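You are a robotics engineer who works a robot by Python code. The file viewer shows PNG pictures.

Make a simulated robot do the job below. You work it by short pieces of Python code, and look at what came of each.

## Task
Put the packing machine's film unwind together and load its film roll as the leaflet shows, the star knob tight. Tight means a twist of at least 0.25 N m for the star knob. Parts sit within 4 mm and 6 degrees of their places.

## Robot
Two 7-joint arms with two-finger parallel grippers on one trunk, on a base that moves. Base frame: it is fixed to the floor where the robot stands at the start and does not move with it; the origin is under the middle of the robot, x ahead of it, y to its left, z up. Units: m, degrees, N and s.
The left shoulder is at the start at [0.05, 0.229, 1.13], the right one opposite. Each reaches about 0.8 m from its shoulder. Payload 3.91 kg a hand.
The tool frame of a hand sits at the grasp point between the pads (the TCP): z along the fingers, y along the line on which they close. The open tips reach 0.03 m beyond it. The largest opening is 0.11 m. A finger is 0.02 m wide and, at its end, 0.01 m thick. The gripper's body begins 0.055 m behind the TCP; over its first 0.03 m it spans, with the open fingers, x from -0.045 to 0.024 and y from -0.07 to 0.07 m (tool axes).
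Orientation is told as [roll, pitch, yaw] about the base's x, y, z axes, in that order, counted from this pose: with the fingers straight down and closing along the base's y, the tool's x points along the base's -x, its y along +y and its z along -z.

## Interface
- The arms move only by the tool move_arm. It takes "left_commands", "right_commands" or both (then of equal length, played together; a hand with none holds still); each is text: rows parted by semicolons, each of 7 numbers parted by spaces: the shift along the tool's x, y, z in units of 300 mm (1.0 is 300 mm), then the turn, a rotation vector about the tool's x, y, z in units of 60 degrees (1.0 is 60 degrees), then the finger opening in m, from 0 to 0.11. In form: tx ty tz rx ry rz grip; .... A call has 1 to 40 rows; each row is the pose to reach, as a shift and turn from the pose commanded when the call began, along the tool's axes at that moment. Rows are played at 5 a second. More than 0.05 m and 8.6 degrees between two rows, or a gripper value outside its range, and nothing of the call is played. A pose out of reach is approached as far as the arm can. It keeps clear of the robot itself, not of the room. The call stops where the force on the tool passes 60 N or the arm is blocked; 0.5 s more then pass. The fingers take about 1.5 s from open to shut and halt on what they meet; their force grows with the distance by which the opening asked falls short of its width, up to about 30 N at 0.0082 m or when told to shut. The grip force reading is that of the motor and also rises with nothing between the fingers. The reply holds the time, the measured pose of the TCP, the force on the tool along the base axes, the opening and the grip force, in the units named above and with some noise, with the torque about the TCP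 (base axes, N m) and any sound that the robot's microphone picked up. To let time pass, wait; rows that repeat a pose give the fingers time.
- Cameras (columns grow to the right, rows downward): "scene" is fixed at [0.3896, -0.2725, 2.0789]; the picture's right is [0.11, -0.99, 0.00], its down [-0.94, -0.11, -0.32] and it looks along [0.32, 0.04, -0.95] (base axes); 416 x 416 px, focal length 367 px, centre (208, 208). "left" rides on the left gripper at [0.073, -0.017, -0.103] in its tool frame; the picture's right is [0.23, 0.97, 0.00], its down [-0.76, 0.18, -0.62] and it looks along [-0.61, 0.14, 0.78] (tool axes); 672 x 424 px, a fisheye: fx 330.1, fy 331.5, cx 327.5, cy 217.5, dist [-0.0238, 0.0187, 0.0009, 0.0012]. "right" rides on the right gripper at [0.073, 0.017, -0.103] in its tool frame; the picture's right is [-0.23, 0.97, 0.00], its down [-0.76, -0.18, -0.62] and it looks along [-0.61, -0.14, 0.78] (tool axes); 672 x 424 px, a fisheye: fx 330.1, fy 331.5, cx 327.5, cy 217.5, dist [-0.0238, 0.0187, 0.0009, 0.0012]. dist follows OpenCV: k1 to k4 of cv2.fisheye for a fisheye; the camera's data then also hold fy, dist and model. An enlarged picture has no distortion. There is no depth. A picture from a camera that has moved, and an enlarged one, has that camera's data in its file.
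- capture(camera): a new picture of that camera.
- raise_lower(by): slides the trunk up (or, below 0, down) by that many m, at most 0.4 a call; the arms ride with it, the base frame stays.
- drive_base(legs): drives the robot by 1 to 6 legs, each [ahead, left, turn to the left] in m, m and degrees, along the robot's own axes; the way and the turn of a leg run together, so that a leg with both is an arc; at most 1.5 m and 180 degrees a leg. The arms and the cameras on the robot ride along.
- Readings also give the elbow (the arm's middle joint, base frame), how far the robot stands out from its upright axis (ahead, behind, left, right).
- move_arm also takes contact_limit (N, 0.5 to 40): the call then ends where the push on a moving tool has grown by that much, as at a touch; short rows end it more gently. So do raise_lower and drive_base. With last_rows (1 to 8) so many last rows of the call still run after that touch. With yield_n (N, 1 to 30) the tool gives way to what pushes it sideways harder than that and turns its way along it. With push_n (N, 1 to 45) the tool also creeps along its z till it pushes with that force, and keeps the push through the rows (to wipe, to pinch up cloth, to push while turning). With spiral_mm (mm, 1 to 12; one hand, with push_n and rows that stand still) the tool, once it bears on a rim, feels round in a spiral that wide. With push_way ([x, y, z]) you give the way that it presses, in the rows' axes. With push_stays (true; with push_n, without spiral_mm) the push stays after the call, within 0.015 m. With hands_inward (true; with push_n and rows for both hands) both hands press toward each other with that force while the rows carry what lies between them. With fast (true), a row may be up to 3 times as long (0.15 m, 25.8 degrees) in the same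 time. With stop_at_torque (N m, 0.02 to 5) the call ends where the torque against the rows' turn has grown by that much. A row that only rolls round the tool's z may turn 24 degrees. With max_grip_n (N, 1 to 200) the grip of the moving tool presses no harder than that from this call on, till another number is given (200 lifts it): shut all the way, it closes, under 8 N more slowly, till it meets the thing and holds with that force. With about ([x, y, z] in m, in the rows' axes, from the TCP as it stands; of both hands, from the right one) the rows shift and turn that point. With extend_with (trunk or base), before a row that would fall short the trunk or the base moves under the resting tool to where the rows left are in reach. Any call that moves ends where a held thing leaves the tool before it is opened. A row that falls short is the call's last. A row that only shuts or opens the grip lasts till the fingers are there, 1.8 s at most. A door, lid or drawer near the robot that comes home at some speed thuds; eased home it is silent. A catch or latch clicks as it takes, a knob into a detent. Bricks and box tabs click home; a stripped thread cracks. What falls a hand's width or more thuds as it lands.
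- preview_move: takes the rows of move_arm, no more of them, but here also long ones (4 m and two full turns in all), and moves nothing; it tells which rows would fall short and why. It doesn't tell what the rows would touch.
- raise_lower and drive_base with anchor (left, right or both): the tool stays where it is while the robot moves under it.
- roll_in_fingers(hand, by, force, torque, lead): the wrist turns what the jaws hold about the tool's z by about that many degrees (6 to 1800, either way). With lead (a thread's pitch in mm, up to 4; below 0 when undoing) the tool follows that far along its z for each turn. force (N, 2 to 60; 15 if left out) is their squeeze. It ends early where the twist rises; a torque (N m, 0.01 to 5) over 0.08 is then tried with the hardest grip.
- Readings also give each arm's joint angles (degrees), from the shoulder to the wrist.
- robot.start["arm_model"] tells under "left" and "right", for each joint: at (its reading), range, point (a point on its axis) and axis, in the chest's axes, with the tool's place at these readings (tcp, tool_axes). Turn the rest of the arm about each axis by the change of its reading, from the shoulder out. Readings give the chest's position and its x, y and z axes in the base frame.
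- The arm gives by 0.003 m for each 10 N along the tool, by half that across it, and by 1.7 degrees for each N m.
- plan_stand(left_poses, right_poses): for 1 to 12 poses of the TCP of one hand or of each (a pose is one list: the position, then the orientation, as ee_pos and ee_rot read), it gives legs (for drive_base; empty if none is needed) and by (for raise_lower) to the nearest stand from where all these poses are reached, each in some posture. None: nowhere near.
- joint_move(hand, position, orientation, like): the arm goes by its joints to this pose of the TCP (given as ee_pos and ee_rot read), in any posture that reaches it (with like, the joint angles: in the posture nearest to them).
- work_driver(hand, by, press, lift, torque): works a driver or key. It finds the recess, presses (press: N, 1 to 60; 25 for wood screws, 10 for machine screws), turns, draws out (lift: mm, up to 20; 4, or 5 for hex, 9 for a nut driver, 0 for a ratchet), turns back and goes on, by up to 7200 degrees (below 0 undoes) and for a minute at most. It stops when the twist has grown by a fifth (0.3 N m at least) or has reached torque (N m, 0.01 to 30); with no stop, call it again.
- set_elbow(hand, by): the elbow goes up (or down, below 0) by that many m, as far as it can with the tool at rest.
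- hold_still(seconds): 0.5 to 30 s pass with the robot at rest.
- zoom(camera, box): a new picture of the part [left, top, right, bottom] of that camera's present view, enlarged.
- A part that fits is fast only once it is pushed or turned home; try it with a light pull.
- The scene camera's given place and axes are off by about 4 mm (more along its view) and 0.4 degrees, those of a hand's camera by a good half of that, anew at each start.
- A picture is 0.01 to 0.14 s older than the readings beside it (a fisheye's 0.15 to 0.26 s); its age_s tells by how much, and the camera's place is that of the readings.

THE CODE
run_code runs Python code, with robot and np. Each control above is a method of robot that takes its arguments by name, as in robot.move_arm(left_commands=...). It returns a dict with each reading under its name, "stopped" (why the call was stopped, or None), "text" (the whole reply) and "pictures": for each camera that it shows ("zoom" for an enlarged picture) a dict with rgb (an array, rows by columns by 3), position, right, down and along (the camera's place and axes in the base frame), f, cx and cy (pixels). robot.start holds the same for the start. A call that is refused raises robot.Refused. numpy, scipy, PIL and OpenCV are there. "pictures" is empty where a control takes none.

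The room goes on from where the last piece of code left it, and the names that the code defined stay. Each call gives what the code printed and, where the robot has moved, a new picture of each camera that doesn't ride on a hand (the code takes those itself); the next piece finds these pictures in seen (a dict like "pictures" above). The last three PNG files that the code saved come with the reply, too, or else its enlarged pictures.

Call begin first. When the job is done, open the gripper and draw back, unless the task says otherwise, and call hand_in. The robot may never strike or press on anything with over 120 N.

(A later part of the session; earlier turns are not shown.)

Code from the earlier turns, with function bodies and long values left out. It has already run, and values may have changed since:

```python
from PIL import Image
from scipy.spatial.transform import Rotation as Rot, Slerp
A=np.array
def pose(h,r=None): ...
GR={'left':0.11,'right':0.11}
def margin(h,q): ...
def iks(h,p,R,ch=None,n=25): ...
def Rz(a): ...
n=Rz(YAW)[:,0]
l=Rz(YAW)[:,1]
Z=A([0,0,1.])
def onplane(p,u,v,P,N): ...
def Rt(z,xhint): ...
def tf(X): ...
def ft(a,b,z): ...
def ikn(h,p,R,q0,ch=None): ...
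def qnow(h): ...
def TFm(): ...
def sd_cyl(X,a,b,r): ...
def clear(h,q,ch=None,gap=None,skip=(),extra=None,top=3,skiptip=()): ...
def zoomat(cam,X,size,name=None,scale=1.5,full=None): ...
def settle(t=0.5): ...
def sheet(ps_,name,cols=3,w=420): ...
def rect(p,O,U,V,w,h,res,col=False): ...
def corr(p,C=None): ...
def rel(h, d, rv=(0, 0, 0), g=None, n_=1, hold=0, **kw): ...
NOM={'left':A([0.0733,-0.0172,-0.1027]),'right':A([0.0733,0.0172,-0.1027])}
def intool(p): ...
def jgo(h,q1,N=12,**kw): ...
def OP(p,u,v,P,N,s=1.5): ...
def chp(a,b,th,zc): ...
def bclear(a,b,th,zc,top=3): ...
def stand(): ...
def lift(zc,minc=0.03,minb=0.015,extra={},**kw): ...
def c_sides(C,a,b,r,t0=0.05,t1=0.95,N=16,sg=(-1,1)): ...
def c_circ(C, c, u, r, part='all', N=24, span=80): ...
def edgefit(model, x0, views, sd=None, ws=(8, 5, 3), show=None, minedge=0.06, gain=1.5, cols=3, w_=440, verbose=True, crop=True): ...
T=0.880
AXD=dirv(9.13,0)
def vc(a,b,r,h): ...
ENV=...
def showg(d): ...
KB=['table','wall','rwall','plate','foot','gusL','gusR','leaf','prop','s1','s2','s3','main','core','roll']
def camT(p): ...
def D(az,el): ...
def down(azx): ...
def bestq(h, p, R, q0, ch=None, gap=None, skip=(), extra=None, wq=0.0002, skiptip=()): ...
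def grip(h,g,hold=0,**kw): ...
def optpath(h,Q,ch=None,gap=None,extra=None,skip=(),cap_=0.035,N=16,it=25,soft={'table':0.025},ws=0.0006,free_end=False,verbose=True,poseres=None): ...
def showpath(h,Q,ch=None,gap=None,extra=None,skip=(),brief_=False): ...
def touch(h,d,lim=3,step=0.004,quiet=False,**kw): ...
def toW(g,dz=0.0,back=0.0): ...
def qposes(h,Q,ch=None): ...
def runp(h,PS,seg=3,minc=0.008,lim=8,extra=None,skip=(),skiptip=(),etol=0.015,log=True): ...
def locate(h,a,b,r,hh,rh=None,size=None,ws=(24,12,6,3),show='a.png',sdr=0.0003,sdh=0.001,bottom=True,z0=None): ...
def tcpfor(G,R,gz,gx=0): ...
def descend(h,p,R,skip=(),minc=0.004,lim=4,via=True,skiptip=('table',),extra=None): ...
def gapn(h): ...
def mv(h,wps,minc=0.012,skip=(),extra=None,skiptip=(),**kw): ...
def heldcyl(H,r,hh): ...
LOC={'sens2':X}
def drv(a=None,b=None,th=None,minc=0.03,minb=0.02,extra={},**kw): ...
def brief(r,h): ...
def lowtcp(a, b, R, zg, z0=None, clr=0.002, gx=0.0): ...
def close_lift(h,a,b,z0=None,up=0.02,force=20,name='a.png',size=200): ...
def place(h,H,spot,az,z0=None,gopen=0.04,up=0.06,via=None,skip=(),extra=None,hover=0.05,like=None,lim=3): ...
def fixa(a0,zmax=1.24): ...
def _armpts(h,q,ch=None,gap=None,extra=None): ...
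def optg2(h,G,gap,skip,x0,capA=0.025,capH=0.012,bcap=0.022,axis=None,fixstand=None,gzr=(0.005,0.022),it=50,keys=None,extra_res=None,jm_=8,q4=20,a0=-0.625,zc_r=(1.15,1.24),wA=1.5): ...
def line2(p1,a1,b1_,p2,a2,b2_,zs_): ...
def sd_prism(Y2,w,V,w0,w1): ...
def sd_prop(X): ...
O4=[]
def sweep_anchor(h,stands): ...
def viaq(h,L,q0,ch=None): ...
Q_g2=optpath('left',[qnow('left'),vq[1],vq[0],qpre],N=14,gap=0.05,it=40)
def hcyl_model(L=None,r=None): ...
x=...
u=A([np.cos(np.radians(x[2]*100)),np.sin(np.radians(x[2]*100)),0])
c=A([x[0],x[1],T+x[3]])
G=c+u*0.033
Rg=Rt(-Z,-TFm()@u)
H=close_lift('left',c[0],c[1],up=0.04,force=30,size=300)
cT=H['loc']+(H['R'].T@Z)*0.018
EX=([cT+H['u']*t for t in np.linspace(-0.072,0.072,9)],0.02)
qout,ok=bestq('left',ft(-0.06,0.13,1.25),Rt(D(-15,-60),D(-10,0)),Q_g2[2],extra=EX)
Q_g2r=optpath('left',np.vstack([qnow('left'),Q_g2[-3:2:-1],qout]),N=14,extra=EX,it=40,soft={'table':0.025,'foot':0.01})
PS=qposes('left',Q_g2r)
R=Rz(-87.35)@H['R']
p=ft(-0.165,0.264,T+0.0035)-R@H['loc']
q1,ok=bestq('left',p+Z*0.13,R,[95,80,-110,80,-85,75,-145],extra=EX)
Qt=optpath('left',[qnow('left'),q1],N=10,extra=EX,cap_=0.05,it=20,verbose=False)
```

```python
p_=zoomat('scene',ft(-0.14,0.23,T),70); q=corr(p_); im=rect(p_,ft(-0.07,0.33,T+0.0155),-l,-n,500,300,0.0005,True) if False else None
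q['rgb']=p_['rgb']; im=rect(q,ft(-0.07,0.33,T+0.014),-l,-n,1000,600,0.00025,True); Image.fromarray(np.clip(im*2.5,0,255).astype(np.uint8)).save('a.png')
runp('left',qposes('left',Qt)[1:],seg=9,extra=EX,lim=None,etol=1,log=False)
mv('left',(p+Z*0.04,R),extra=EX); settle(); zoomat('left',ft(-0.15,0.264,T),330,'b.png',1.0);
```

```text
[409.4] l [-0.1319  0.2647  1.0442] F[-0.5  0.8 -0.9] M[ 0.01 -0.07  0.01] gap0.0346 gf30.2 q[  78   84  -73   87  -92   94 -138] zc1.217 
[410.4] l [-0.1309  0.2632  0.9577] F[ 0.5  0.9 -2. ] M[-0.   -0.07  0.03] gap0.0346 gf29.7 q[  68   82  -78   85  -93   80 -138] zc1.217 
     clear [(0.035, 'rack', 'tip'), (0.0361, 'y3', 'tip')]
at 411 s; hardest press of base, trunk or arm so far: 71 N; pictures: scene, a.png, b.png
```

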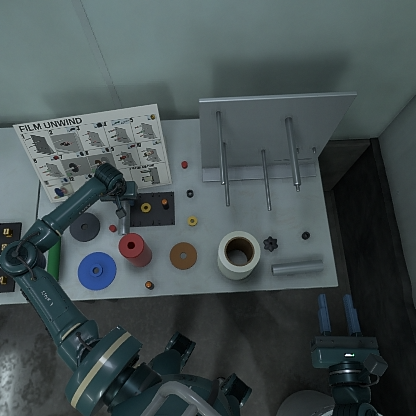

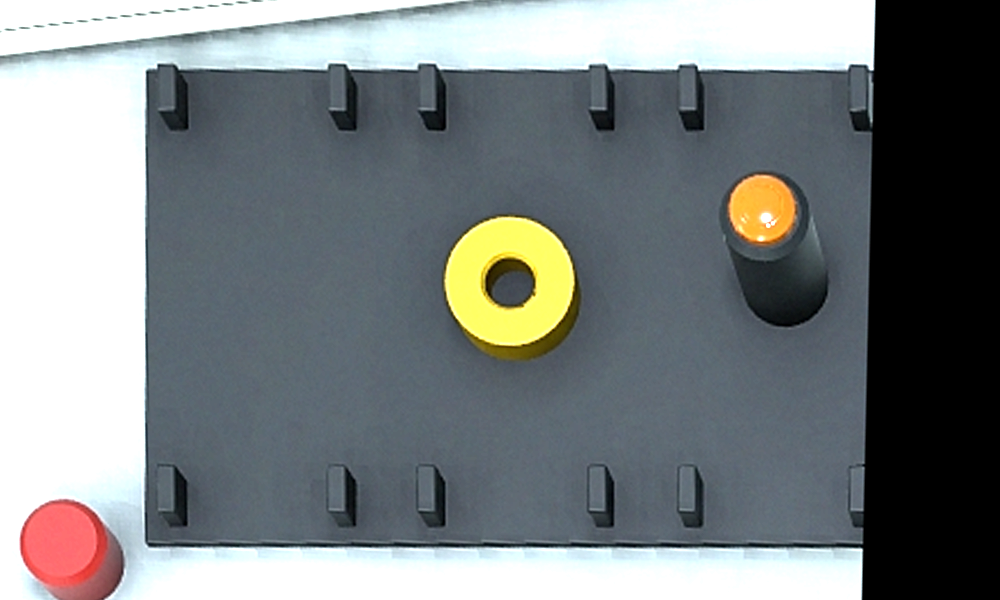

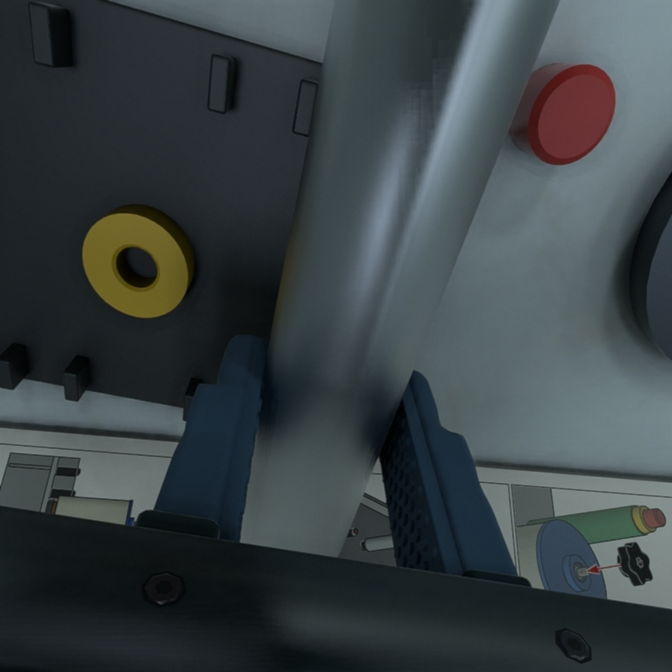

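```python
H['loc'][1]=0
X=place('left',H,(-0.166,0.2675),-87.35,z0=T+0.0035,extra=EX,gopen=0.046,up=0.13,hover=0.03,skip=('rack',))
LOC['gray2']=X; ENV['gray2']=lambda X_:sd_cyl(X_,[-0.246,0.2675,T+0.0215],[-0.086,0.2675,T+0.0215],0.018)
zoomat('left',ft(-0.15,0.24,T),300,'a.png',0.6);
```

```text
CLEAR? {'ok': True, 'worst': (0.0096, 'rack', 'held'), 'margin': 33.6, 'q': array([  67.,   82.,  -79.,   85.,  -92.,   78., -138.])}
Traceback (most recent call last):
  File "code101", line 3, in <module>
    X=place('left',H,(-0.166,0.2675),-87.35,z0=T+0.0035,extra=EX,gopen=0.046,up=0.13,hover=0.03,skip=('rack',))
  File "code85", line 6, in place
    else: mv(h,(via or [])+[(p+Z*hover,R)],extra=extra,quiet=True)
          ~~^^^^^^^^^^^^^^^^^^^^^^^^^^^^^^^^^^^^^^^^^^^^^^^^^^^^^^
  File "code70", line 8, in mv
    if s['worst'][0]<minc: print('CLEAR?',s); raise RuntimeError('clearance')
                                              ^^^^^^^^^^^^^^^^^^^^^^^^^^^^^^^
RuntimeError: clearance
at 411 s; hardest press of base, trunk or arm so far: 71 N; pictures: none, as the robot has not moved
```

```python
X=place('left',H,(-0.166,0.2675),-87.35,z0=T+0.0035,extra=EX,gopen=0.046,up=0.13,hover=0.04,skip=('rack',))
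LOC['gray2']=X; ENV['gray2']=lambda X_:sd_cyl(X_,[-0.246,0.2675,T+0.0215],[-0.086,0.2675,T+0.0215],0.018)
zoomat('left',ft(-0.15,0.24,T),300,'a.png',0.6);
```

```text
[414.6] l [-0.134   0.2682  0.9195] F[ 0.8 -0.7 -3. ] M[-0.02 -0.06  0.06] gap0.0346 gf30.3 q[  64   81  -80   84  -93   74 -139] zc1.217 STOP stopped in row 10 (left hand): the force on the tool changed by as much as was asked; the commanded 
  base at [-0.1669  0.2688  0.8876]
Traceback (most recent call last):
  File "code102", line 2, in <module>
    X=place('left',H,(-0.166,0.2675),-87.35,z0=T+0.0035,extra=EX,gopen=0.046,up=0.13,hover=0.04,skip=('rack',))
  File "code85", line 10, in place
    if not r['stopped'] or abs(X[2]-z0)>0.003: raise RuntimeError('touch?')
                                               ^^^^^^^^^^^^^^^^^^^^^^^^^^^^
RuntimeError: touch?
at 415 s; hardest press of base, trunk or arm so far: 71 N; pictures: scene
```

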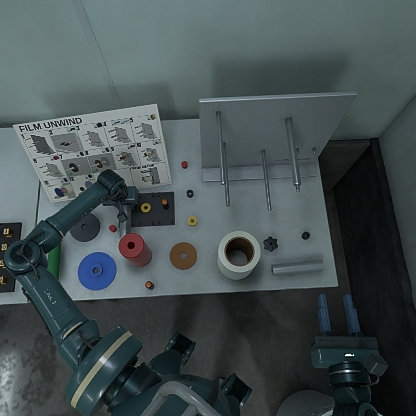

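```python
r=settle(1.5); brief(r,'left'); p1=zoomat('left',ft(-0.17,0.2675,T+0.02),380); p2=zoomat('scene',ft(-0.17,0.2675,T+0.02),70)
r=touch('left',[0,0,-0.006],lim=5,step=0.001); r=settle(1.5); brief(r,'left'); p3=zoomat('left',ft(-0.17,0.2675,T+0.02),380)
sheet([p1,p3,p2],'a.png',3,440)
```

```text
[416.1] l [-0.1339  0.2683  0.9197] F[ 0.8 -0.6 -3.2] M[ 0.   -0.05  0.04] gap0.0346 gf29.8 q[  64   81  -80   84  -93   74 -139] zc1.217 
[417.7] l [-0.1327  0.2668  0.917 ] F[-0.2 -2.4 -2.8] M[-0.04 -0.02  0.16] gap0.0346 gf29.6 q[  64   81  -80   84  -93   74 -138] zc1.217 STOP stopped in row 6 (left hand): the force on the tool changed by as much as was asked; the commanded p
[419.2] l [-0.1327  0.2669  0.917 ] F[-0.9 -2.1 -1.1] M[-0.05 -0.02  0.22] gap0.0346 gf30.1 q[  64   81  -80   84  -93   74 -138] zc1.217
at 419 s; hardest press of base, trunk or arm so far: 71 N; pictures: scene, a.png
```

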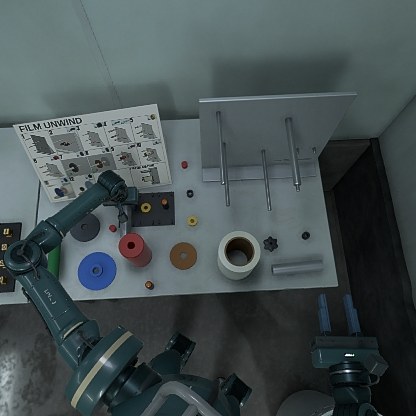

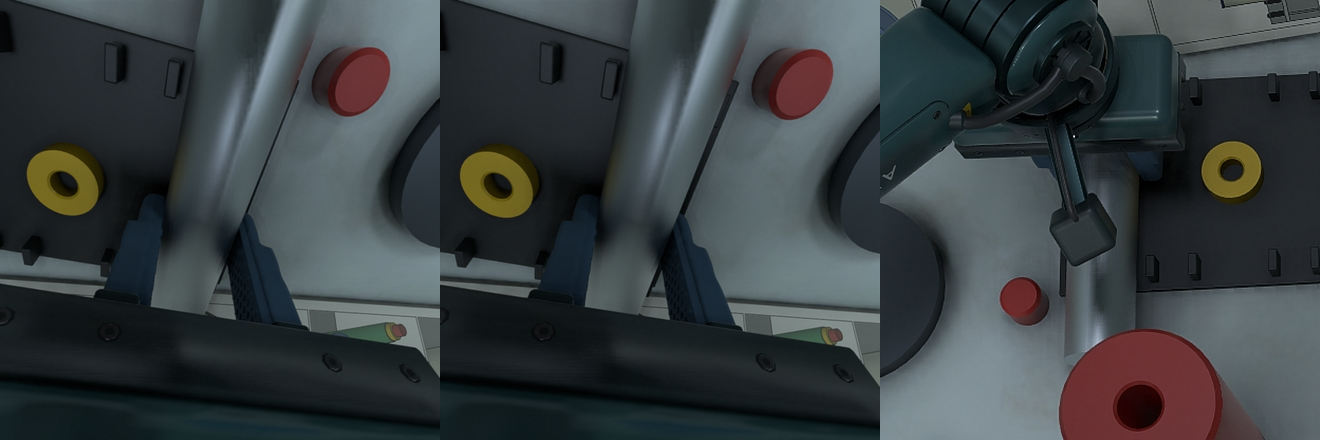

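```python
rel('left',-l*0.002); r=touch('left',[0,0,-0.005],lim=5,step=0.001)
grip('left',0.044,hold=1); settle(); touch('left',[0,0,0.14],lim=6,step=0.005)
ENV['gray2']=lambda X_:sd_cyl(X_,[-0.246,0.266,T+0.0215],[-0.086,0.266,T+0.0215],0.018)
zoomat('left',ft(-0.15,0.24,T),300,'a.png',0.6)
ST3=[-0.638,0.105,-76.5,1.155]; print(bclear(*ST3))
KF=KB+['cap2','sens2','y3','gray2']
g_p3=optg2('left',[0.1454,-0.198,T+0.013],0.038,(),np.r_[ST3,O4[0]['q']],keys=KF,fixstand=ST3,capH=0.01); showg(g_p3)
ch3=chp(*ST3); qpre,ok=ikn('left',*toW(g_p3,0.012,0.035),g_p3['q'],ch3); print(ok,qpre.round(),clear('left',qpre,ch3,gap=0.038))
vq=viaq('left',[(ft(0.15,-0.10,0.98),Rt(D(-88,-45),Z)),(ft(0.14,-0.02,1.04),Rt(D(-65,-70),D(-70,0))),(ft(0.12,0.03,1.13),Rt(D(-35,-70),D(-40,0))),(ft(0.07,0.07,1.23),Rt(D(-20,-55),D(-15,0))),(ft(0.02,0.11,1.32),Rt(D(-10,-35),D(-10,0)))],qpre,ch3)
Q_p3=optpath('left',vq[::-1]+[qpre],ch=ch3,N=18,gap=0.038,it=50,cap_=0.03,soft={'table':0.018,'foot':0.015})
```

```text
[421.1] l [-0.1339  0.2656  0.9167] F[ 0.4 -0.1  0.6] M[-0.    0.11 -0.02] gap0.0346 gf30.0 q[  64   81  -80   84  -93   74 -139] zc1.217 STOP stopped in row 5 (left hand): the force on the tool changed by as much as was asked; the commanded p
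[421.8] l [-0.1339  0.2651  0.9167] F[ 0.3  0.1 -0.1] M[0.02 0.01 0.02] gap0.0435 gf0.1 q[  64   81  -80   84  -93   74 -138] zc1.217 
[428.5] l [-0.134   0.2675  1.0569] F[0.4 0.8 0.3] M[ 0.03  0.02 -0.03] gap0.0435 gf0.1 q[  75   84  -68   87  -92   97 -138] zc1.217 
[(0.042, 'top', 'pelvis'), (0.0487, 'core', 'shoulder'), (0.0501, 'apron', 'hip')]
0.0126 st [ -0.638   0.105 -76.5     1.155] q [  54.4   77.7  -89.    36.1    9.7   56.  -104.4] z [-0.03 -0.9  -0.43] x [-0.01 -0.43  0.9 ] g [-0.     0.     0.022] [(0.0077, 'table', 'plug'), (0.0081, 'foot', 'finger'), (0.0198, 'gusL', 'fore'), (0.0223, 'plate', 'fore'), (0.0239, 'leaf', 'fore')] (0.042, 'top')
True [  55.   85.  -89.   44.    9.   56. -104.] [(0.0006, 'leaf', 'fore'), (0.0013, 'prop', 'fore'), (0.0186, 'gusL', 'body')]
0 [0.02 0.11 1.32] z [ 0.8 -0.1 -0.6] x [ 0.6 -0.1  0.8] [ 64 144 -32 109 -94  80  45] 0.074 plate finger
1 [0.045 0.087 1.297] z [ 0.7 -0.3 -0.6] x [ 0.6 -0.2  0.8] [ 65 137 -35 103 -89  79  37] 0.053 plate finger
2 [0.067 0.067 1.277] z [ 0.6 -0.4 -0.7] x [ 0.7 -0.2  0.7] [ 67 132 -38  96 -84  77  28] 0.042 plate body
3 [0.085 0.049 1.26 ] z [ 0.5 -0.5 -0.7] x [ 0.7 -0.3  0.7] [ 68 128 -41  90 -78  75  19] 0.032 plate body
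4 [0.1   0.031 1.246] z [ 0.4 -0.6 -0.7] x [ 0.6 -0.3  0.7] [ 69 124 -43  85 -73  73  11] 0.03 plate body
5 [0.111 0.011 1.233] z [ 0.3 -0.7 -0.7] x [ 0.6 -0.4  0.7] [ 70 120 -46  80 -67  72   2] 0.03 plate body
6 [ 0.118 -0.011  1.222] z [ 0.3 -0.8 -0.6] x [ 0.6 -0.4  0.7] [ 71 116 -49  75 -61  70  -7] 0.033 plate body
7 [ 0.123 -0.035  1.213] z [ 0.2 -0.8 -0.6] x [ 0.5 -0.4  0.8] [ 72 112 -51  71 -55  69 -16] 0.038 plate body
8 [ 0.126 -0.06   1.206] z [ 0.1 -0.9 -0.5] x [ 0.4 -0.4  0.8] [ 73 109 -53  68 -49  67 -24] 0.044 plate body
9 [ 0.127 -0.086  1.198] z [ 0.  -0.9 -0.4] x [ 0.4 -0.4  0.8] [ 74 105 -56  64 -43  66 -33] 0.049 plate body
10 [ 0.127 -0.111  1.19 ] z [-0.  -0.9 -0.3] x [ 0.3 -0.3  0.9] [ 74 102 -59  61 -37  65 -42] 0.051 wall cam
11 [ 0.126 -0.136  1.18 ] z [-0.1 -1.  -0.3] x [ 0.3 -0.3  0.9] [ 74  98 -61  59 -30  63 -51] 0.041 leaf fore
12 [ 0.125 -0.159  1.166] z [-0.1 -1.  -0.2] x [ 0.2 -0.2  0.9] [ 73  95 -64  56 -24  62 -60] 0.033 leaf fore
13 [ 0.125 -0.181  1.145] z [-0.1 -1.  -0.2] x [ 0.2 -0.2  1. ] [ 72  92 -68  54 -17  61 -68] 0.032 leaf fore
14 [ 0.125 -0.197  1.113] z [-0.1 -1.  -0.2] x [ 0.1 -0.2  1. ] [ 70  89 -71  51 -11  59 -77] 0.034 leaf fore
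15 [ 0.127 -0.206  1.068] z [-0.1 -1.  -0.2] x [ 0.1 -0.2  1. ] [ 67  87 -76  49  -4  58 -86] 0.03 plate fore
16 [ 0.13  -0.199  1.004] z [-0.1 -1.  -0.3] x [ 0.  -0.3  1. ] [ 62  85 -82  47   2  57 -95] 0.028 leaf fore
17 [ 0.147 -0.146  0.93 ] z [-0.  -0.9 -0.4] x [-0.  -0.4  0.9] [  55   85  -89   44    9   56 -104] 0.001 leaf fore
at 429 s; hardest press of base, trunk or arm so far: 71 N; pictures: scene, a.png
```

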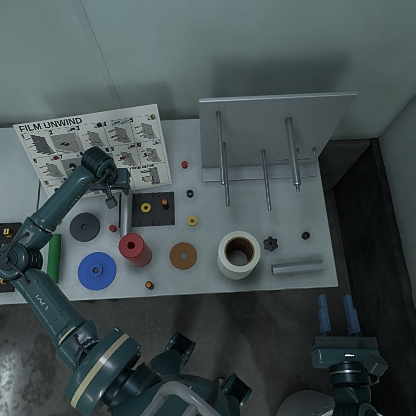

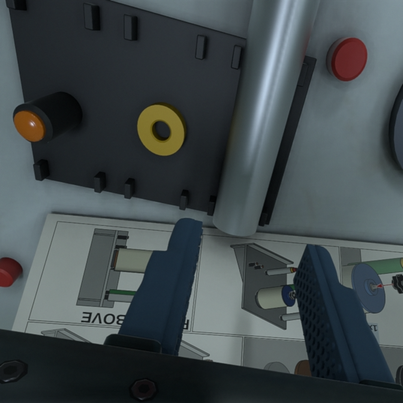

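```python
mv('left',(ft(-0.16,0.33,1.16),pose('left')[1]),quiet=True)
jgo('left',Q_p3[1],N=14,minc=0.04)
drv(a=-0.72,b=0.105); drv(th=-76.5); drv(a=-0.66,b=0.105,contact_limit=10); lift(1.16); drv(a=-0.639,b=0.105,contact_limit=10)
st=stand(); print(bclear(*st))
g_p3=optg2('left',[0.1454,-0.198,T+0.013],0.038,(),np.r_[st,g_p3['q']],keys=KF,fixstand=st,capH=0.01); showg(g_p3)
qpre,ok=ikn('left',*toW(g_p3,0.04),g_p3['q']); print(ok,qpre.round(),clear('left',qpre,gap=0.038))
Q_p3=optpath('left',np.vstack([qnow('left'),Q_p3[2:-1],qpre]),N=16,gap=0.038,it=40,cap_=0.03,soft={'table':0.018,'foot':0.015})
```

```text
[437.4] l [-0.2332  0.4994  1.3583] F[-0.7  0.3 -0.5] M[0.02 0.06 0.02] gap0.0435 gf0.0 q[  84  120  -33  104 -105   99   35] zc1.219 
     clear [(0.2483, 'core', 'upper'), (0.2766, 'sens1', 'upper')]
stand [ -0.7186   0.1052 -39.1171   1.2212] None sweep ((0.1953, 'core', 'upper', 'left'), (0.1411, 'core', 'shoulder')) []
stand [ -0.7191   0.1053 -76.4336   1.2212] None sweep ((0.0684, 'plate', 'tip', 'left'), (0.1067, 'top', 'hip')) []
stand [ -0.6589   0.1051 -76.4314   1.2199] None sweep ((0.0628, 'plate', 'tip', 'left'), (0.0491, 'top', 'hip')) []
stand [ -0.6599   0.1049 -76.4336   1.1612] None sweep ((0.0459, 'plate', 'finger', 'left'), (0.0481, 'top', 'hip'))
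stand [ -0.638    0.106  -76.4389   1.161 ] None sweep ((0.0451, 'plate', 'finger', 'left'), (0.0411, 'top', 'pelvis')) []
[(0.0402, 'top', 'pelvis'), (0.0496, 'apron', 'hip'), (0.0531, 'core', 'shoulder')]
0.0136 st [ -0.638   0.106 -76.439   1.161] q [  50.8   76.8  -84.4   35.3    8.6   55.7 -104.5] z [-0.02 -0.9  -0.43] x [-0.01 -0.43  0.9 ] g [-0.     0.     0.022] [(0.0074, 'table', 'plug'), (0.008, 'foot', 'finger'), (0.0194, 'gusL', 'fore'), (0.022, 'plate', 'fore'), (0.024, 'leaf', 'fore')] (0.04, 'top')
True [ 57.  82. -85.  43.   2.  53. -99.] [(0.0214, 'leaf', 'fore'), (0.0221, 'prop', 'fore'), (0.0234, 'sp3', 'tip')]
0 [0.044 0.086 1.298] z [ 0.7 -0.3 -0.6] x [ 0.6 -0.2  0.8] [  85  120  -34  104 -105   99   35] 0.052 plate finger
1 [0.06  0.071 1.278] z [ 0.6 -0.4 -0.7] x [ 0.7 -0.3  0.7] [ 83 120 -37  98 -99  95  26] 0.045 plate body
2 [0.074 0.057 1.258] z [ 0.5 -0.4 -0.7] x [ 0.6 -0.4  0.7] [ 82 119 -40  92 -92  92  18] 0.036 plate body
3 [0.087 0.042 1.24 ] z [ 0.4 -0.5 -0.8] x [ 0.6 -0.5  0.6] [ 80 118 -43  87 -86  88   9] 0.03 plate body
4 [0.097 0.025 1.222] z [ 0.3 -0.6 -0.8] x [ 0.6 -0.5  0.6] [ 79 116 -46  82 -79  85   1] 0.029 plate body
5 [0.105 0.004 1.205] z [ 0.2 -0.6 -0.7] x [ 0.5 -0.6  0.6] [ 77 114 -49  78 -72  81  -8] 0.029 plate body
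6 [ 0.109 -0.021  1.187] z [ 0.1 -0.7 -0.7] x [ 0.5 -0.6  0.7] [ 76 112 -53  74 -65  78 -16] 0.03 plate body
7 [ 0.111 -0.049  1.169] z [ 0.1 -0.7 -0.7] x [ 0.4 -0.6  0.7] [ 74 109 -56  70 -57  75 -25] 0.033 plate body
8 [ 0.112 -0.078  1.151] z [-0.  -0.8 -0.6] x [ 0.3 -0.6  0.7] [ 72 105 -59  67 -50  72 -34] 0.039 plate body
9 [ 0.112 -0.107  1.132] z [-0.1 -0.8 -0.6] x [ 0.3 -0.6  0.8] [ 71 102 -62  64 -43  69 -43] 0.044 gusL body
10 [ 0.112 -0.134  1.111] z [-0.1 -0.9 -0.5] x [ 0.2 -0.5  0.8] [ 69  98 -65  61 -35  66 -52] 0.034 leaf fore
11 [ 0.113 -0.158  1.088] z [-0.1 -0.9 -0.4] x [ 0.2 -0.5  0.9] [ 68  94 -68  57 -28  63 -61] 0.03 leaf fore
12 [ 0.117 -0.178  1.062] z [-0.2 -0.9 -0.4] x [ 0.1 -0.4  0.9] [ 66  91 -72  54 -20  61 -71] 0.03 leaf fore
13 [ 0.123 -0.19   1.03 ] z [-0.1 -0.9 -0.4] x [ 0.1 -0.4  0.9] [ 63  88 -76  50 -13  58 -80] 0.031 leaf fore
14 [ 0.133 -0.192  0.99 ] z [-0.1 -0.9 -0.4] x [ 0.  -0.4  0.9] [ 61  85 -80  47  -5  56 -90] 0.029 plate fore
15 [ 0.146 -0.178  0.943] z [-0.  -0.9 -0.4] x [-0.  -0.4  0.9] [ 57  82 -85  43   2  53 -99] 0.021 leaf fore
at 446 s; hardest press of base, trunk or arm so far: 71 N; pictures: scene
```

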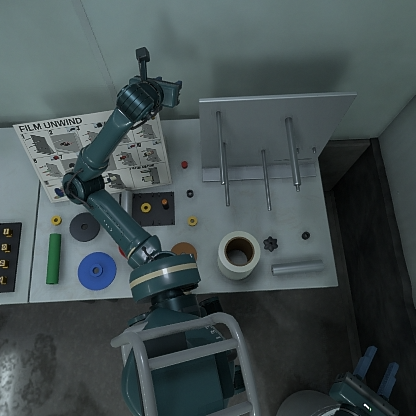

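```python
grip('left',0.039)
PS_p3=qposes('left',Q_p3); runp('left',PS_p3[1:],seg=1,etol=0.012,minc=0.012)
print(clear('left',qnow('left'),top=5))
x=locate('left',0.1454,-0.198,0.012,0.02,0.0068,ws=(20,10,5,3))
```

```text
[446.5] l [0.0437 0.0865 1.2982] F[0.2 0.6 0.3] M[ 0.01 -0.02 -0.01] gap0.0395 gf0.0 q[  85  120  -34  104 -105   99   35] zc1.161 
0 [0.059 0.071 1.278] (0.0455, 'plate', 'finger') zc 1.161 
1 [0.076 0.055 1.259] (0.0328, 'plate', 'body') zc 1.158  elbow [-0.008  0.008  0.013]->[0.001 0.001 0.   ]
2 [0.086 0.042 1.239] (0.0283, 'plate', 'body') zc 1.158 
3 [0.099 0.025 1.224] (0.0309, 'plate', 'body') zc 1.161  elbow [-0.01   0.012  0.013]->[-0.    -0.    -0.004]
4 [0.104 0.004 1.204] (0.0285, 'plate', 'body') zc 1.161 
5 [ 0.111 -0.021  1.186] (0.0315, 'plate', 'body') zc 1.163  elbow [-0.006  0.005  0.013]->[-0.001 -0.    -0.001]
6 [ 0.112 -0.049  1.17 ] (0.0363, 'plate', 'body') zc 1.163 
7 [ 0.11  -0.077  1.15 ] (0.0393, 'plate', 'body') zc 1.163 
8 [ 0.113 -0.107  1.133] (0.0453, 'leaf', 'fore') zc 1.163 
9 [ 0.112 -0.135  1.112] (0.0334, 'leaf', 'fore') zc 1.163 
10 [ 0.112 -0.158  1.088] (0.0309, 'leaf', 'fore') zc 1.163 
11 [ 0.116 -0.178  1.062] (0.0325, 'leaf', 'fore') zc 1.163 
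12 [ 0.125 -0.189  1.03 ] (0.0322, 'plate', 'fore') zc 1.163 
13 [ 0.132 -0.19   0.991] (0.0271, 'plate', 'fore') zc 1.163 
14 [ 0.146 -0.178  0.942] (0.0215, 'sp3', 'tip') zc 1.163 
[476.5] l [ 0.1457 -0.1777  0.9419] F[ 0.  -0.6  0.7] M[ 0.    0.   -0.03] gap0.0395 gf0.0 q[  59   82  -89   43    5   53 -100] zc1.163 
[(0.0215, 'sp3', 'tip'), (0.0247, 'leaf', 'fore'), (0.0253, 'prop', 'fore'), (0.027, 'gusL', 'fore'), (0.0277, 'plate', 'fore')]
  edges 61 of 74 inl 59 med 0.16
  located [ 0.1458 -0.1972  0.012   0.8979  0.88    0.0074]
at 477 s; hardest press of base, trunk or arm so far: 71 N; pictures: scene, a.png
```

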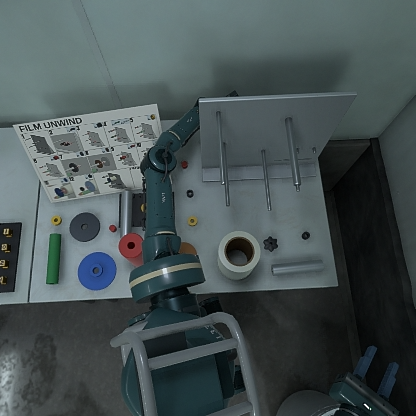

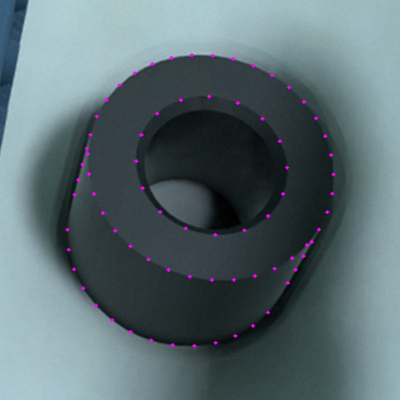

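```python
Rg=TFm()@g_p3['R']; p,gz=lowtcp(x[0],x[1],Rg,T+0.015); print(gz,tf(p))
descend('left',p,Rg,skip=('sp3',),minc=0.005); print(clear('left',qnow('left'),skip=('sp3',),top=5))
H=close_lift('left',x[0],x[1],up=0.038)
```

```text
0.020741735208572865 [ 0.1463 -0.1785  0.9039]
[479.2] l [ 0.1457 -0.1811  0.9064] F[ 0.2  0.4 -0.2] M[0.02 0.02 0.01] gap0.0395 gf0.1 q[  53   77  -88   36   11   55 -105] zc1.163 
     clear [(0.0074, 'foot', 'finger'), (0.0092, 'table', 'plug')]
[(0.0035, 'table', 'tip'), (0.0074, 'foot', 'finger'), (0.0156, 'gusL', 'fore'), (0.0179, 'plate', 'fore'), (0.0287, 'leaf', 'fore')]
[480.6] l [ 0.1458 -0.1794  0.9057] F[-0.   0.6 -0.1] M[0.02 0.02 0.  ] gap0.0225 gf17.6 q[  53   77  -88   36   11   55 -105] zc1.163 
[484.2] l [ 0.1449 -0.1808  0.9441] F[-0.8 -0.5 -0.1] M[-0.   -0.02  0.01] gap0.0225 gf17.0 q[  58   82  -87   43    4   53 -100] zc1.163 
  gap 0.0225 -> 0.0225 loc [-0.0156 -0.0003  0.0272]
at 484 s; hardest press of base, trunk or arm so far: 71 N; pictures: scene, a.png
```

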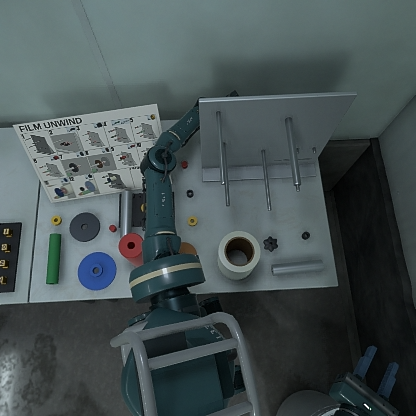

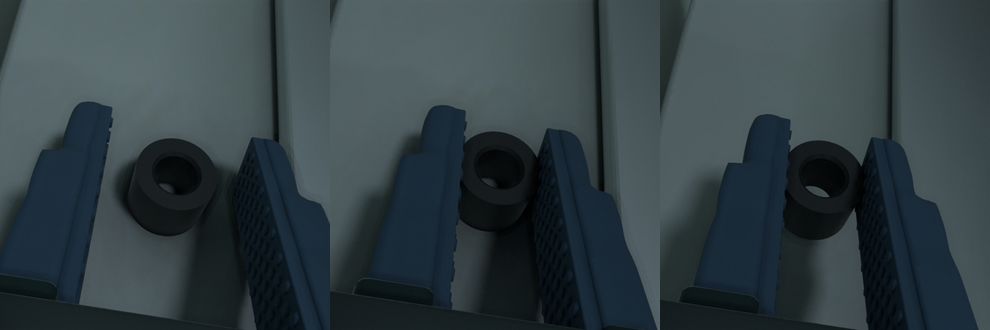

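```python
del ENV['sp3']; EXL=([H['loc']+(H['R'].T@Z)*0.009],0.015)
runp('left',PS_p3[-2::-1],seg=1,etol=0.012,minc=0.012,extra=EXL,log=False); print(clear('left',qnow('left')))
lift(1.23,extra={'left':EXL}); drv(a=-0.80,b=0.10,extra={'left':EXL})
```

```text
[514.7] l [0.0439 0.086  1.2961] F[ 0.4 -0.1 -0.1] M[-0.01 -0.03  0.  ] gap0.0225 gf17.4 q[  83  123  -36  105 -103   95   36] zc1.167 
[(0.0594, 'plate', 'body'), (0.0865, 'core', 'upper'), (0.1133, 's1', 'tip')]
stand [ -0.638    0.1056 -76.4336   1.2267] None sweep ((0.0594, 'plate', 'body', 'left'), (0.0263, 'top', 'hip'))
stand [ -0.7979   0.0993 -76.4389   1.2286] None sweep ((0.0672, 'plate', 'tip', 'left'), (0.0265, 'top', 'hip')) []
at 518 s; hardest press of base, trunk or arm so far: 71 N; pictures: scene
```

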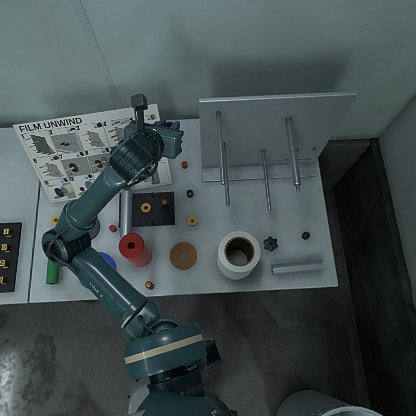

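```python
drv(th=20,extra={'left':EXL}); drv(a=-0.76,b=0.10,extra={'left':EXL})
ENV['sens1']=vc(-0.404,0.188,0.011,0.055)
def reach(h,p,R,q0=(90,50,-80,90,-90,70,30),**kw):
    q,ok=bestq(h,p,R,A(q0,float),**kw)
    if not ok:
        o=[x for x in iks(h,p,R,kw.get('ch'),n=15) if x[1][5]>0 and x[1][2]<20]
        if o: q,ok=bestq(h,p,R,o[0][1],**kw)
    return q,ok,round(margin(h,q)),clear(h,q,kw.get('ch'),kw.get('gap'),kw.get('skip',()),kw.get('extra'),1,kw.get('skiptip',()))[0]
for k,(a,b,z) in {'sens1':(-0.404,0.188,0.925),'sens2':(-0.141,0.1345,0.93)}.items():
    for az in (-120,-90,-45,0,45):
        q,ok,m,c=reach('right',ft(a,b,z),down(az),gap=0.04,skip=(k,),skiptip=('table','rack')); print(k,az,ok,q.round(),m,c)
PIN={'pin1':A([-0.0195,-0.303,1.0105]),'pin2':A([-0.0195,-0.358,1.0105])}
for k in PIN:
    for xh in (Z,-l,l):
        q,ok,m,c=reach('right',ft(*PIN[k])-AXD*0.028,Rt(AXD,xh),gap=0.03); print(k,xh.round(),ok,q.round(),m,c)
```

```text
stand [-0.7979  0.0992 19.8758  1.2286] None sweep ((0.1169, 'plate', 'held', 'left'), (0.1273, 'drum', 'shin')) []
stand [-0.7606  0.1011 19.8731  1.2279] None sweep ((0.1401, 'main', 'elbow', 'right'), (0.1734, 'roll', 'shoulder')) []
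sens1 -120 True [  95.   18. -117.  110.  -94.   65. -129.] 30 (0.0202, 'core', 'body')
sens1 -90 True [  92.   20. -114.  110.  -96.   68. -159.] 13 (0.0097, 'core', 'body')
sens1 -45 True [  73.   24.  -93.  110. -108.   86.  152.] 20 (0.01, 'core', 'body')
sens1 0 True [  77.   24.  -97.  110. -106.   83.  108.] 32 (-0.0044, 'core', 'cam')
sens1 45 True [  79.   23.  -99.  110. -105.   81.   63.] 34 (-0.0259, 'core', 'cam')
sens2 -120 True [  64.   18.  -57.   56. -124.   95.  169.] 3 (0.0002, 'roll', 'elbow')
sens2 -90 True [ 77.  22. -87.  56. -99.  82. 144.] 28 (0.0473, 'y3', 'tip')
sens2 -45 True [ 79.  23. -90.  56. -96.  81.  99.] 34 (0.029, 'y3', 'tip')
sens2 0 True [ 80.  22. -93.  56. -94.  79.  54.] 36 (0.0247, 'y3', 'tip')
sens2 45 True [ 80.  22. -93.  56. -93.  79.   9.] 36 (0.0285, 'y3', 'tip')
pin1 [0. 0. 1.] True [  0.  48.  11.  78. 144.   4.  83.] 20 (0.0145, 'plate', 'tip')
pin1 [ 0. -1. -0.] True [ 60.  80. -97.  78. -59. -40.  67.] 50 (0.0145, 'plate', 'tip')
pin1 [-0.  1.  0.] True [   2.   43.   17.   78. -140.    4.  -90.] 24 (0.0067, 's3', 'cam')
pin2 [0. 0. 1.] True [  -1.   53.   11.   70.   18.    5. -146.] 26 (0.0145, 'plate', 'tip')
pin2 [ 0. -1. -0.] True [ 58.  81. -97.  70. -70. -38.  82.] 50 (0.0145, 'plate', 'tip')
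pin2 [-0.  1.  0.] True [ 25.  79. -56.  70. 104.  32.  79.] 60 (0.0145, 'plate', 'tip')
at 524 s; hardest press of base, trunk or arm so far: 71 N; pictures: scene
```

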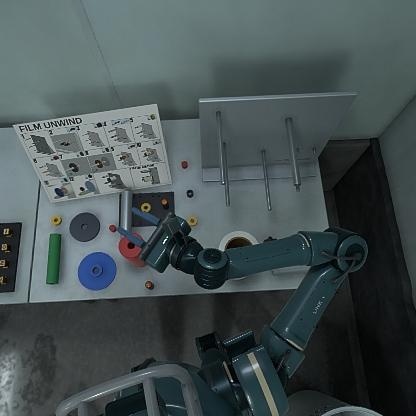

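```python
def transit(h,qg,extra=None,via=(),N=12,cap_=0.06,seg=4,minc=0.015,skip=(),gap=None,etol=0.035):
    Q=optpath(h,[qnow(h)]+list(via)+[qg],N=N,extra=extra,cap_=cap_,it=20,verbose=False,skip=skip,gap=gap,soft={'table':0.02,'rack':0.02})
    runp(h,qposes(h,Q)[1:],seg=seg,extra=extra,lim=None,etol=etol,log=False,minc=minc,skip=skip); print('  plan q',A(qg).round(),clear(h,qnow(h),extra=extra,skip=skip,top=2))
GR['right']=0.04
q,ok,m,c=reach('right',ft(-0.404,0.188,0.99),down(-130),q0=[95,18,-117,110,-94,65,-119],gap=0.04); print(q.round(),ok,m,c,qnow('right'))
transit('right',q)
x=locate('right',-0.404,0.188,0.0109,0.0485,sdr=0.0001,sdh=0.0005,ws=(16,8,4,3))
```

```text
[ 102.   21. -112.  113.  -86.   70. -121.] True 31 (0.0277, 'sens1', 'tip') [ 109.9   59.3  -73.6  135.  -116.8   55.2   58.8]
[532.7] r [-0.4014  0.1885  0.9901] F[-0.1 -0.7 -0.2] M[-0.   -0.01  0.01] gap0.0396 gf0.1 q[ 100   21 -109  112  -87   72 -121] zc1.227 
  plan q [ 102.   21. -112.  113.  -86.   70. -121.] [(0.0256, 'core', 'plug'), (0.0272, 'sens1', 'tip')]
  edges 53 of 58 inl 52 med 0.12
  located [-0.4035  0.188   0.0109  0.9279  0.88    0.005 ]
at 533 s; hardest press of base, trunk or arm so far: 71 N; pictures: scene, a.png
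```

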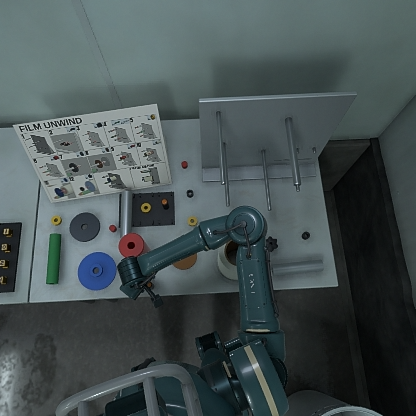

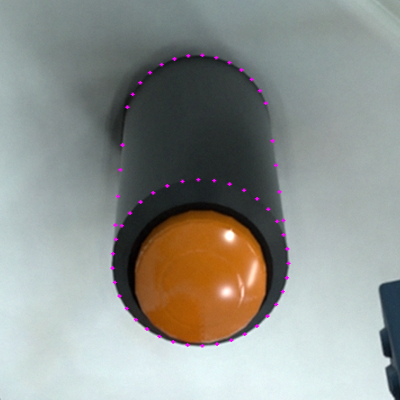

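```python
def rayhits(C,P,lo,hi):
    d=P-C; d=np.where(np.abs(d)<1e-9,1e-9,d); t1=(A(lo)-C)/d; t2=(A(hi)-C)/d; tn=np.minimum(t1,t2).max(1); tx=np.maximum(t1,t2).min(1); return (tn<tx)&(tn<0.995)&(tx>0)
def visible(C,P,gap):
    g=gap/2-0.0003; v=np.ones(len(P),bool)
    for lo,hi in (([-0.011,g,-0.056],[0.011,g+0.012,0.031]),([-0.011,-g-0.012,-0.056],[0.011,-g,0.031]),([-0.011,g,-0.056],[0.011,g+0.017,0.007]),([-0.011,-g-0.017,-0.056],[0.011,-g,0.007]),([-0.025,-0.057,-0.11],[0.025,0.057,-0.054])): v&=~rayhits(C,P,lo,hi)
    return v
def masked(model,x0,views,tool):
    # tool: (p,R,gap) of the hand in the frame of each view's camera data
    MK=[]
    for i,(p,q) in enumerate(views):
        P=np.vstack([a for a,b in model(A(x0,float),q,i)]); pt,R,gap=tool[i]; MK.append(visible(R.T@(q['position']-pt),(P-pt)@R,gap))
    def m(x,q,i): L=model(x,q,i); return [(np.vstack([a for a,b in L])[MK[i]],np.vstack([b for a,b in L])[MK[i]])]
    return m
def axis_from(H,x): return Rot.from_rotvec([x[4],x[3],0]).apply(H['R'].T@Z)
def inhand(h,H,r,hh,rh=None,size=None,show='b.png',ws=(14,7,4,3),sdp=0.01,pic=None,sides=4):
    up=H['R'].T@Z; c=H['loc']+up*hh/2; p0,R=pose(h); d=np.linalg.norm(c-NOM[h])
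    p=pic or zoomat(h,p0+R@c,size or float(np.clip(330*(2*r+hh*0.7+0.02)/d,112,420))); q=intool(p)
    def m(x,q,i):
        C=q['position']; u=axis_from(H,x); bot=x[:3]; top=bot+u*hh
        L=[c_circ(C,top,u,r,'all',48),c_circ(C,bot,u,r,'near',24,80),c_sides(C,bot,top,r,0.1,0.9,sides)]
        if rh: L.append(c_circ(C,top,u,rh,'all',24))
        return L
    x0=np.r_[H['loc'][0],0,H['loc'][2],0,0]; views=[(p,q)]
    x=edgefit(masked(m,x0,views,[(np.zeros(3),np.eye(3),gapn(h))]),x0,views,sd=[.002,.0005,.002,sdp,0.003],ws=ws,show=show,w_=400,gain=2.2)
    H['base']=x[:3]; H['ax']=-axis_from(H,x); print('  in hand: base',x[:3],'was',H['loc'],'tilt',np.degrees(x[3:5]).round(2)); return H
R=down(-130); descend('right',ft(x[0],x[1],T+0.044),R,skip=('sens1',))
H=close_lift('right',x[0],x[1],up=0.05,force=30); del ENV['sens1']; EX=heldcyl(H,0.011,0.054)
inhand('right',H,0.0109,0.048);
```

```text
[536.5] r [-0.4046  0.1877  0.9229] F[ 0.2 -1.1 -0.3] M[-0.01  0.    0.04] gap0.0396 gf0.1 q[  92   19 -115  110  -97   66 -119] zc1.232 
     clear [(0.0287, 'core', 'plug'), (0.0662, 'brown', 'tip')]
[537.5] r [-0.4046  0.1877  0.9229] F[0.3 0.1 0. ] M[-0.02  0.03  0.04] gap0.0206 gf30.3 q[  92   19 -115  110  -97   66 -119] zc1.232 
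[541.4] r [-0.4056  0.1866  0.9742] F[0.3 0.7 0.1] M[-0.02 -0.02  0.01] gap0.0206 gf30.3 q[  98   21 -111  113  -91   71 -120] zc1.232 
  gap 0.0206 -> 0.0206 loc [-0.0008 -0.0005  0.0429]
  edges 42 of 53 inl 41 med 0.08
  in hand: base [-0.0013  0.0004  0.0438] was [-0.0008 -0.0005  0.0429] tilt [-0.08  0.1 ]
at 541 s; hardest press of base, trunk or arm so far: 71 N; pictures: scene, a.png, b.png
```

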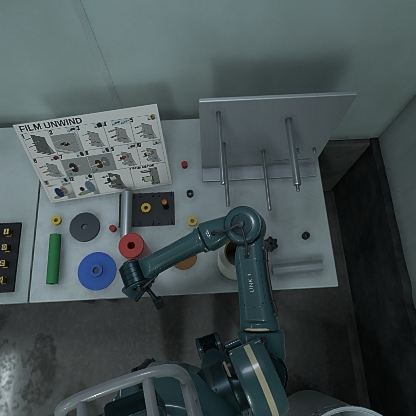

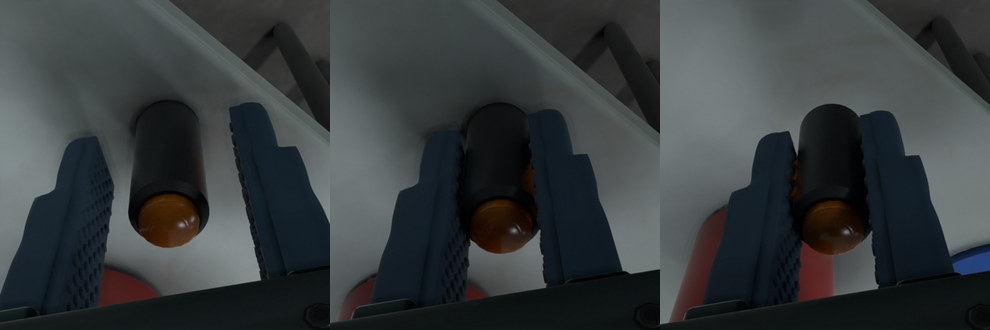

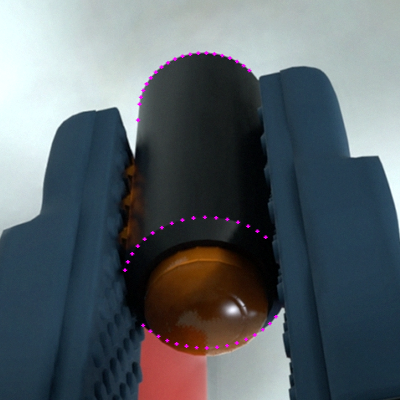

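```python
def inspose(H,X,d,xh,ax=None):
    ax=AXD if ax is None else ax
    R=Rt(ax,xh)@Rt(H['ax'],[1,0,0]).T if abs(H['ax'][0])<0.95 else Rt(ax,xh)@Rt(H['ax'],[0,0,-1]).T
    return A(X)-ax*d-R@H['base'],R
p,R=inspose(H,ft(*PIN['pin1']),0.04,Z)
q,ok,m,c=reach('right',p,R,q0=[60,80,-97,78,-59,-40,-23],extra=EX); print(q.round(),ok,m,c)
qv,_=ikn('right',ft(-0.33,-0.10,1.16),Rt(D(20,-45),D(-60,20)),(qnow('right')+q)/2)
transit('right',q,extra=EX,via=[qv],N=14)
def pin_model(r,L,names):
    def m(x,q,i):
        C=q['position']; out=[]
        for j,k in enumerate(names):
            tip=ft(x[0],x[1+2*j],x[2+2*j]); out+=[c_sides(C,tip+AXD*0.001,tip+AXD*L,r,0.05,0.95,8),c_circ(C,tip+AXD*L,AXD,r,'near',10,70),c_circ(C,tip+AXD*0.001,AXD,r,'far',10,70)]
        return out
    return m
settle(); pp=zoomat('right',ft(-0.015,-0.33,1.0105),170,'a.png',1.2)
```

```text
[ 57.  88. -99.  92. -58. -47. -26.] True 48 (0.0476, 's3', 'body')
[557.9] r [-0.1034 -0.3036  1.0116] F[-0.3 -0.2 -0.4] M[-0.02  0.02 -0.01] gap0.0206 gf30.3 q[  94   87 -137   92  -57  -49  -24] zc1.229 
  plan q [ 57.  88. -99.  92. -58. -47. -26.] [(0.049, 's3', 'body'), (0.0535, 'plate', 'held')]
at 558 s; hardest press of base, trunk or arm so far: 71 N; pictures: scene, a.png
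```

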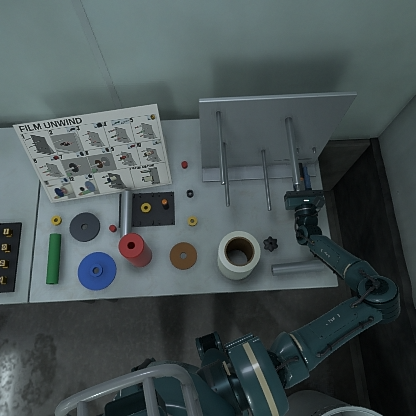

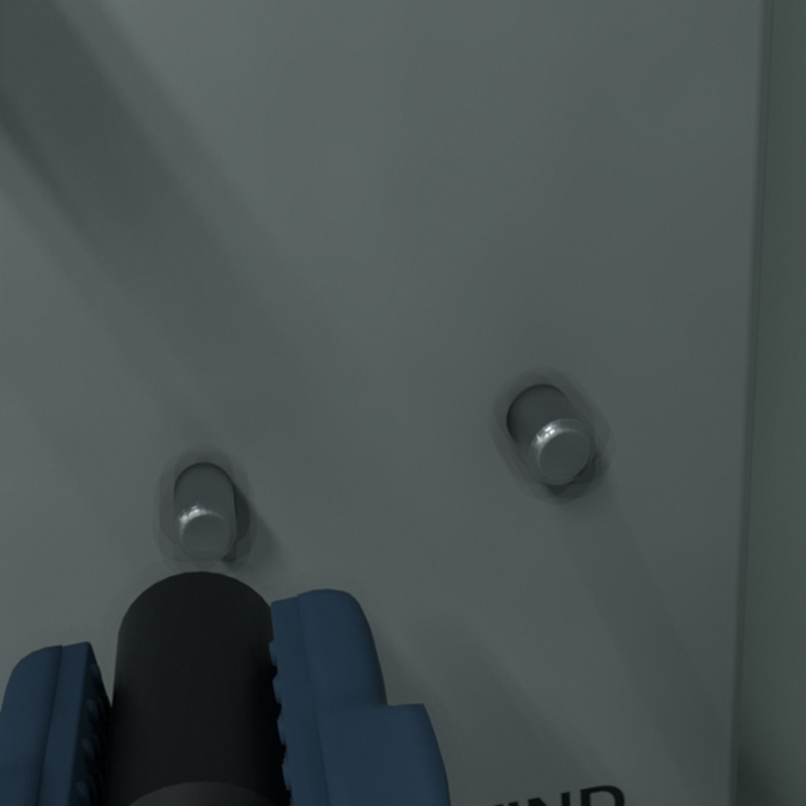

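```python
def pin_model(x,q,i):
    C=q['position']; out=[]; L,r=x[5],x[6]
    for j in range(2):
        root=ft(x[0],x[1+2*j],x[2+2*j]); tip=root-AXD*L
        out+=[c_sides(C,tip,root,r,0.1,0.9,6),c_circ(C,root,AXD,r,'near',12,70),c_circ(C,tip,AXD,r-0.001,'all',16)]
    return out
q=camT(pp); a0=-0.0025
c1=OP({**pp},204,491,ft(a0,0,0),AXD,1.2); c2=OP({**pp},540,417,ft(a0,0,0),AXD,1.2); print(c1,c2)
c1=tf(onplane(q,204/1.2,491/1.2,ft(a0,-0.3,1),AXD)); c2=tf(onplane(q,540/1.2,417/1.2,ft(a0,-0.3,1),AXD)); print(c1,c2)
x=edgefit(pin_model,[a0,c1[1],c1[2],c2[1],c2[2],0.016,0.005],[(pp,q)],sd=[.0001,.003,.003,.003,.003,.002,.001],ws=(6,4,3),show='a.png',w_=700,gain=2,minedge=0.04); print(x)
```

```text
[-0.0031 -0.3031  1.0084] [-0.0033 -0.3593  1.008 ]
[-0.0025 -0.3037  1.0082] [-0.0026 -0.3599  1.0078]
  edges 60 of 80 inl 55 med 0.13
[-0.0025 -0.3035  1.0081 -0.3596  1.0081  0.0177  0.005 ]
at 558 s; hardest press of base, trunk or arm so far: 71 N; pictures: a.png
```

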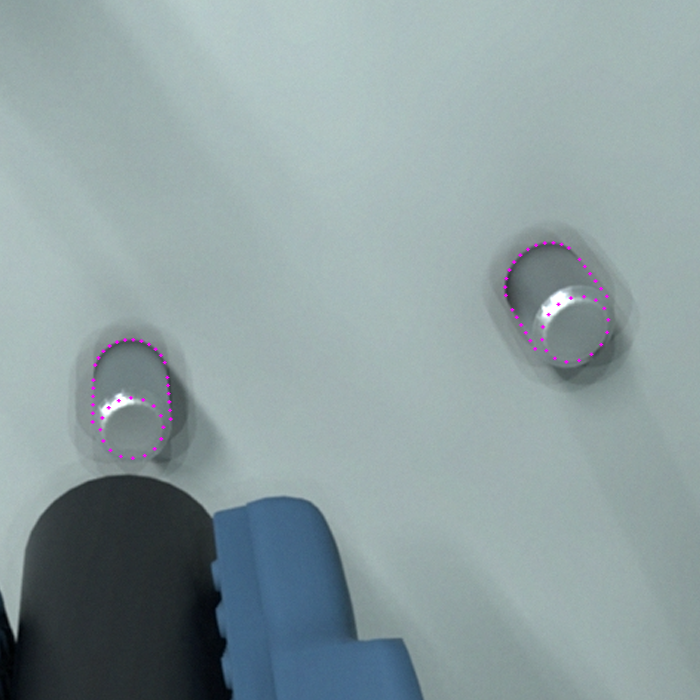

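```python
PR={'pin1':A([a0,x[1],x[2]]),'pin2':A([a0,x[3],x[4]])}
def baseW(h,H): p,R=pose(h); return p+R@H['base']
def fitpin(h,k,show='a.png'):
    settle(); c=PR[k]; p=zoomat(h,ft(*c),112); q=camT(p)
    def m(x,q,i):
        C=q['position']; root=ft(a0,x[0],x[1]); tip=root-AXD*0.0177
        return [c_sides(C,tip,root,0.005,0.1,0.9,8),c_circ(C,root,AXD,0.005,'near',16,70),c_circ(C,tip,AXD,0.004,'all',12)]
    x=edgefit(m,c[1:],[(p,q)],sd=[.003,.003],ws=(20,10,5,3),show=show,w_=300,gain=2,minedge=0.04); return A([a0,x[0],x[1]])
p,R=inspose(H,ft(*PR['pin1']),0.024,Z); mv('right',(p,R),step=0.01,minc=0.005)
for it in range(3):
    c=fitpin('right','pin2')+A([0,0.056,0]); e=c-tf(baseW('right',H)); print('pin1',c,'err',(e*1000).round(1))
    if np.hypot(e[1],e[2])<0.0005: break
    rel('right',TFm()@A([0,e[1],e[2]]))
r=touch('right',AXD*0.026,lim=6,step=0.002); print('base',tf(baseW('right',H))); snap1=zoomat('right',baseW('right',H),170,'b.png',0.7)
```

```text
[559.6] r [-0.0687 -0.3031  1.0086] F[-0.1  0.  -0.6] M[-0.01  0.03  0.  ] gap0.0206 gf30.1 q[  93   80 -137   84  -55  -47  -20] zc1.226 
     clear [(0.0337, 'plate', 'tip'), (0.048, 's3', 'body')]
  edges 29 of 44 inl 24 med 0.22
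pin1 [-0.0025 -0.3039  1.0082] err [22.5 -0.3  0.9]
  edges 33 of 44 inl 26 med 0.49
pin1 [-0.0025 -0.3039  1.0085] err [22.3 -0.3 -0.2]
[563.9] r [-0.0498 -0.303   1.0107] F[0.6 0.2 0.3] M[-0.01  0.01  0.1 ] gap0.0206 gf30.1 q[  83   79 -124   80  -56  -43  -20] zc1.223 STOP stopped in row 12 (right hand): the force on the tool changed by as much as was asked; the commanded heard: snap
base [-0.006  -0.3034  1.0093]
at 564 s; hardest press of base, trunk or arm so far: 71 N; pictures: scene, a.png, b.png
```

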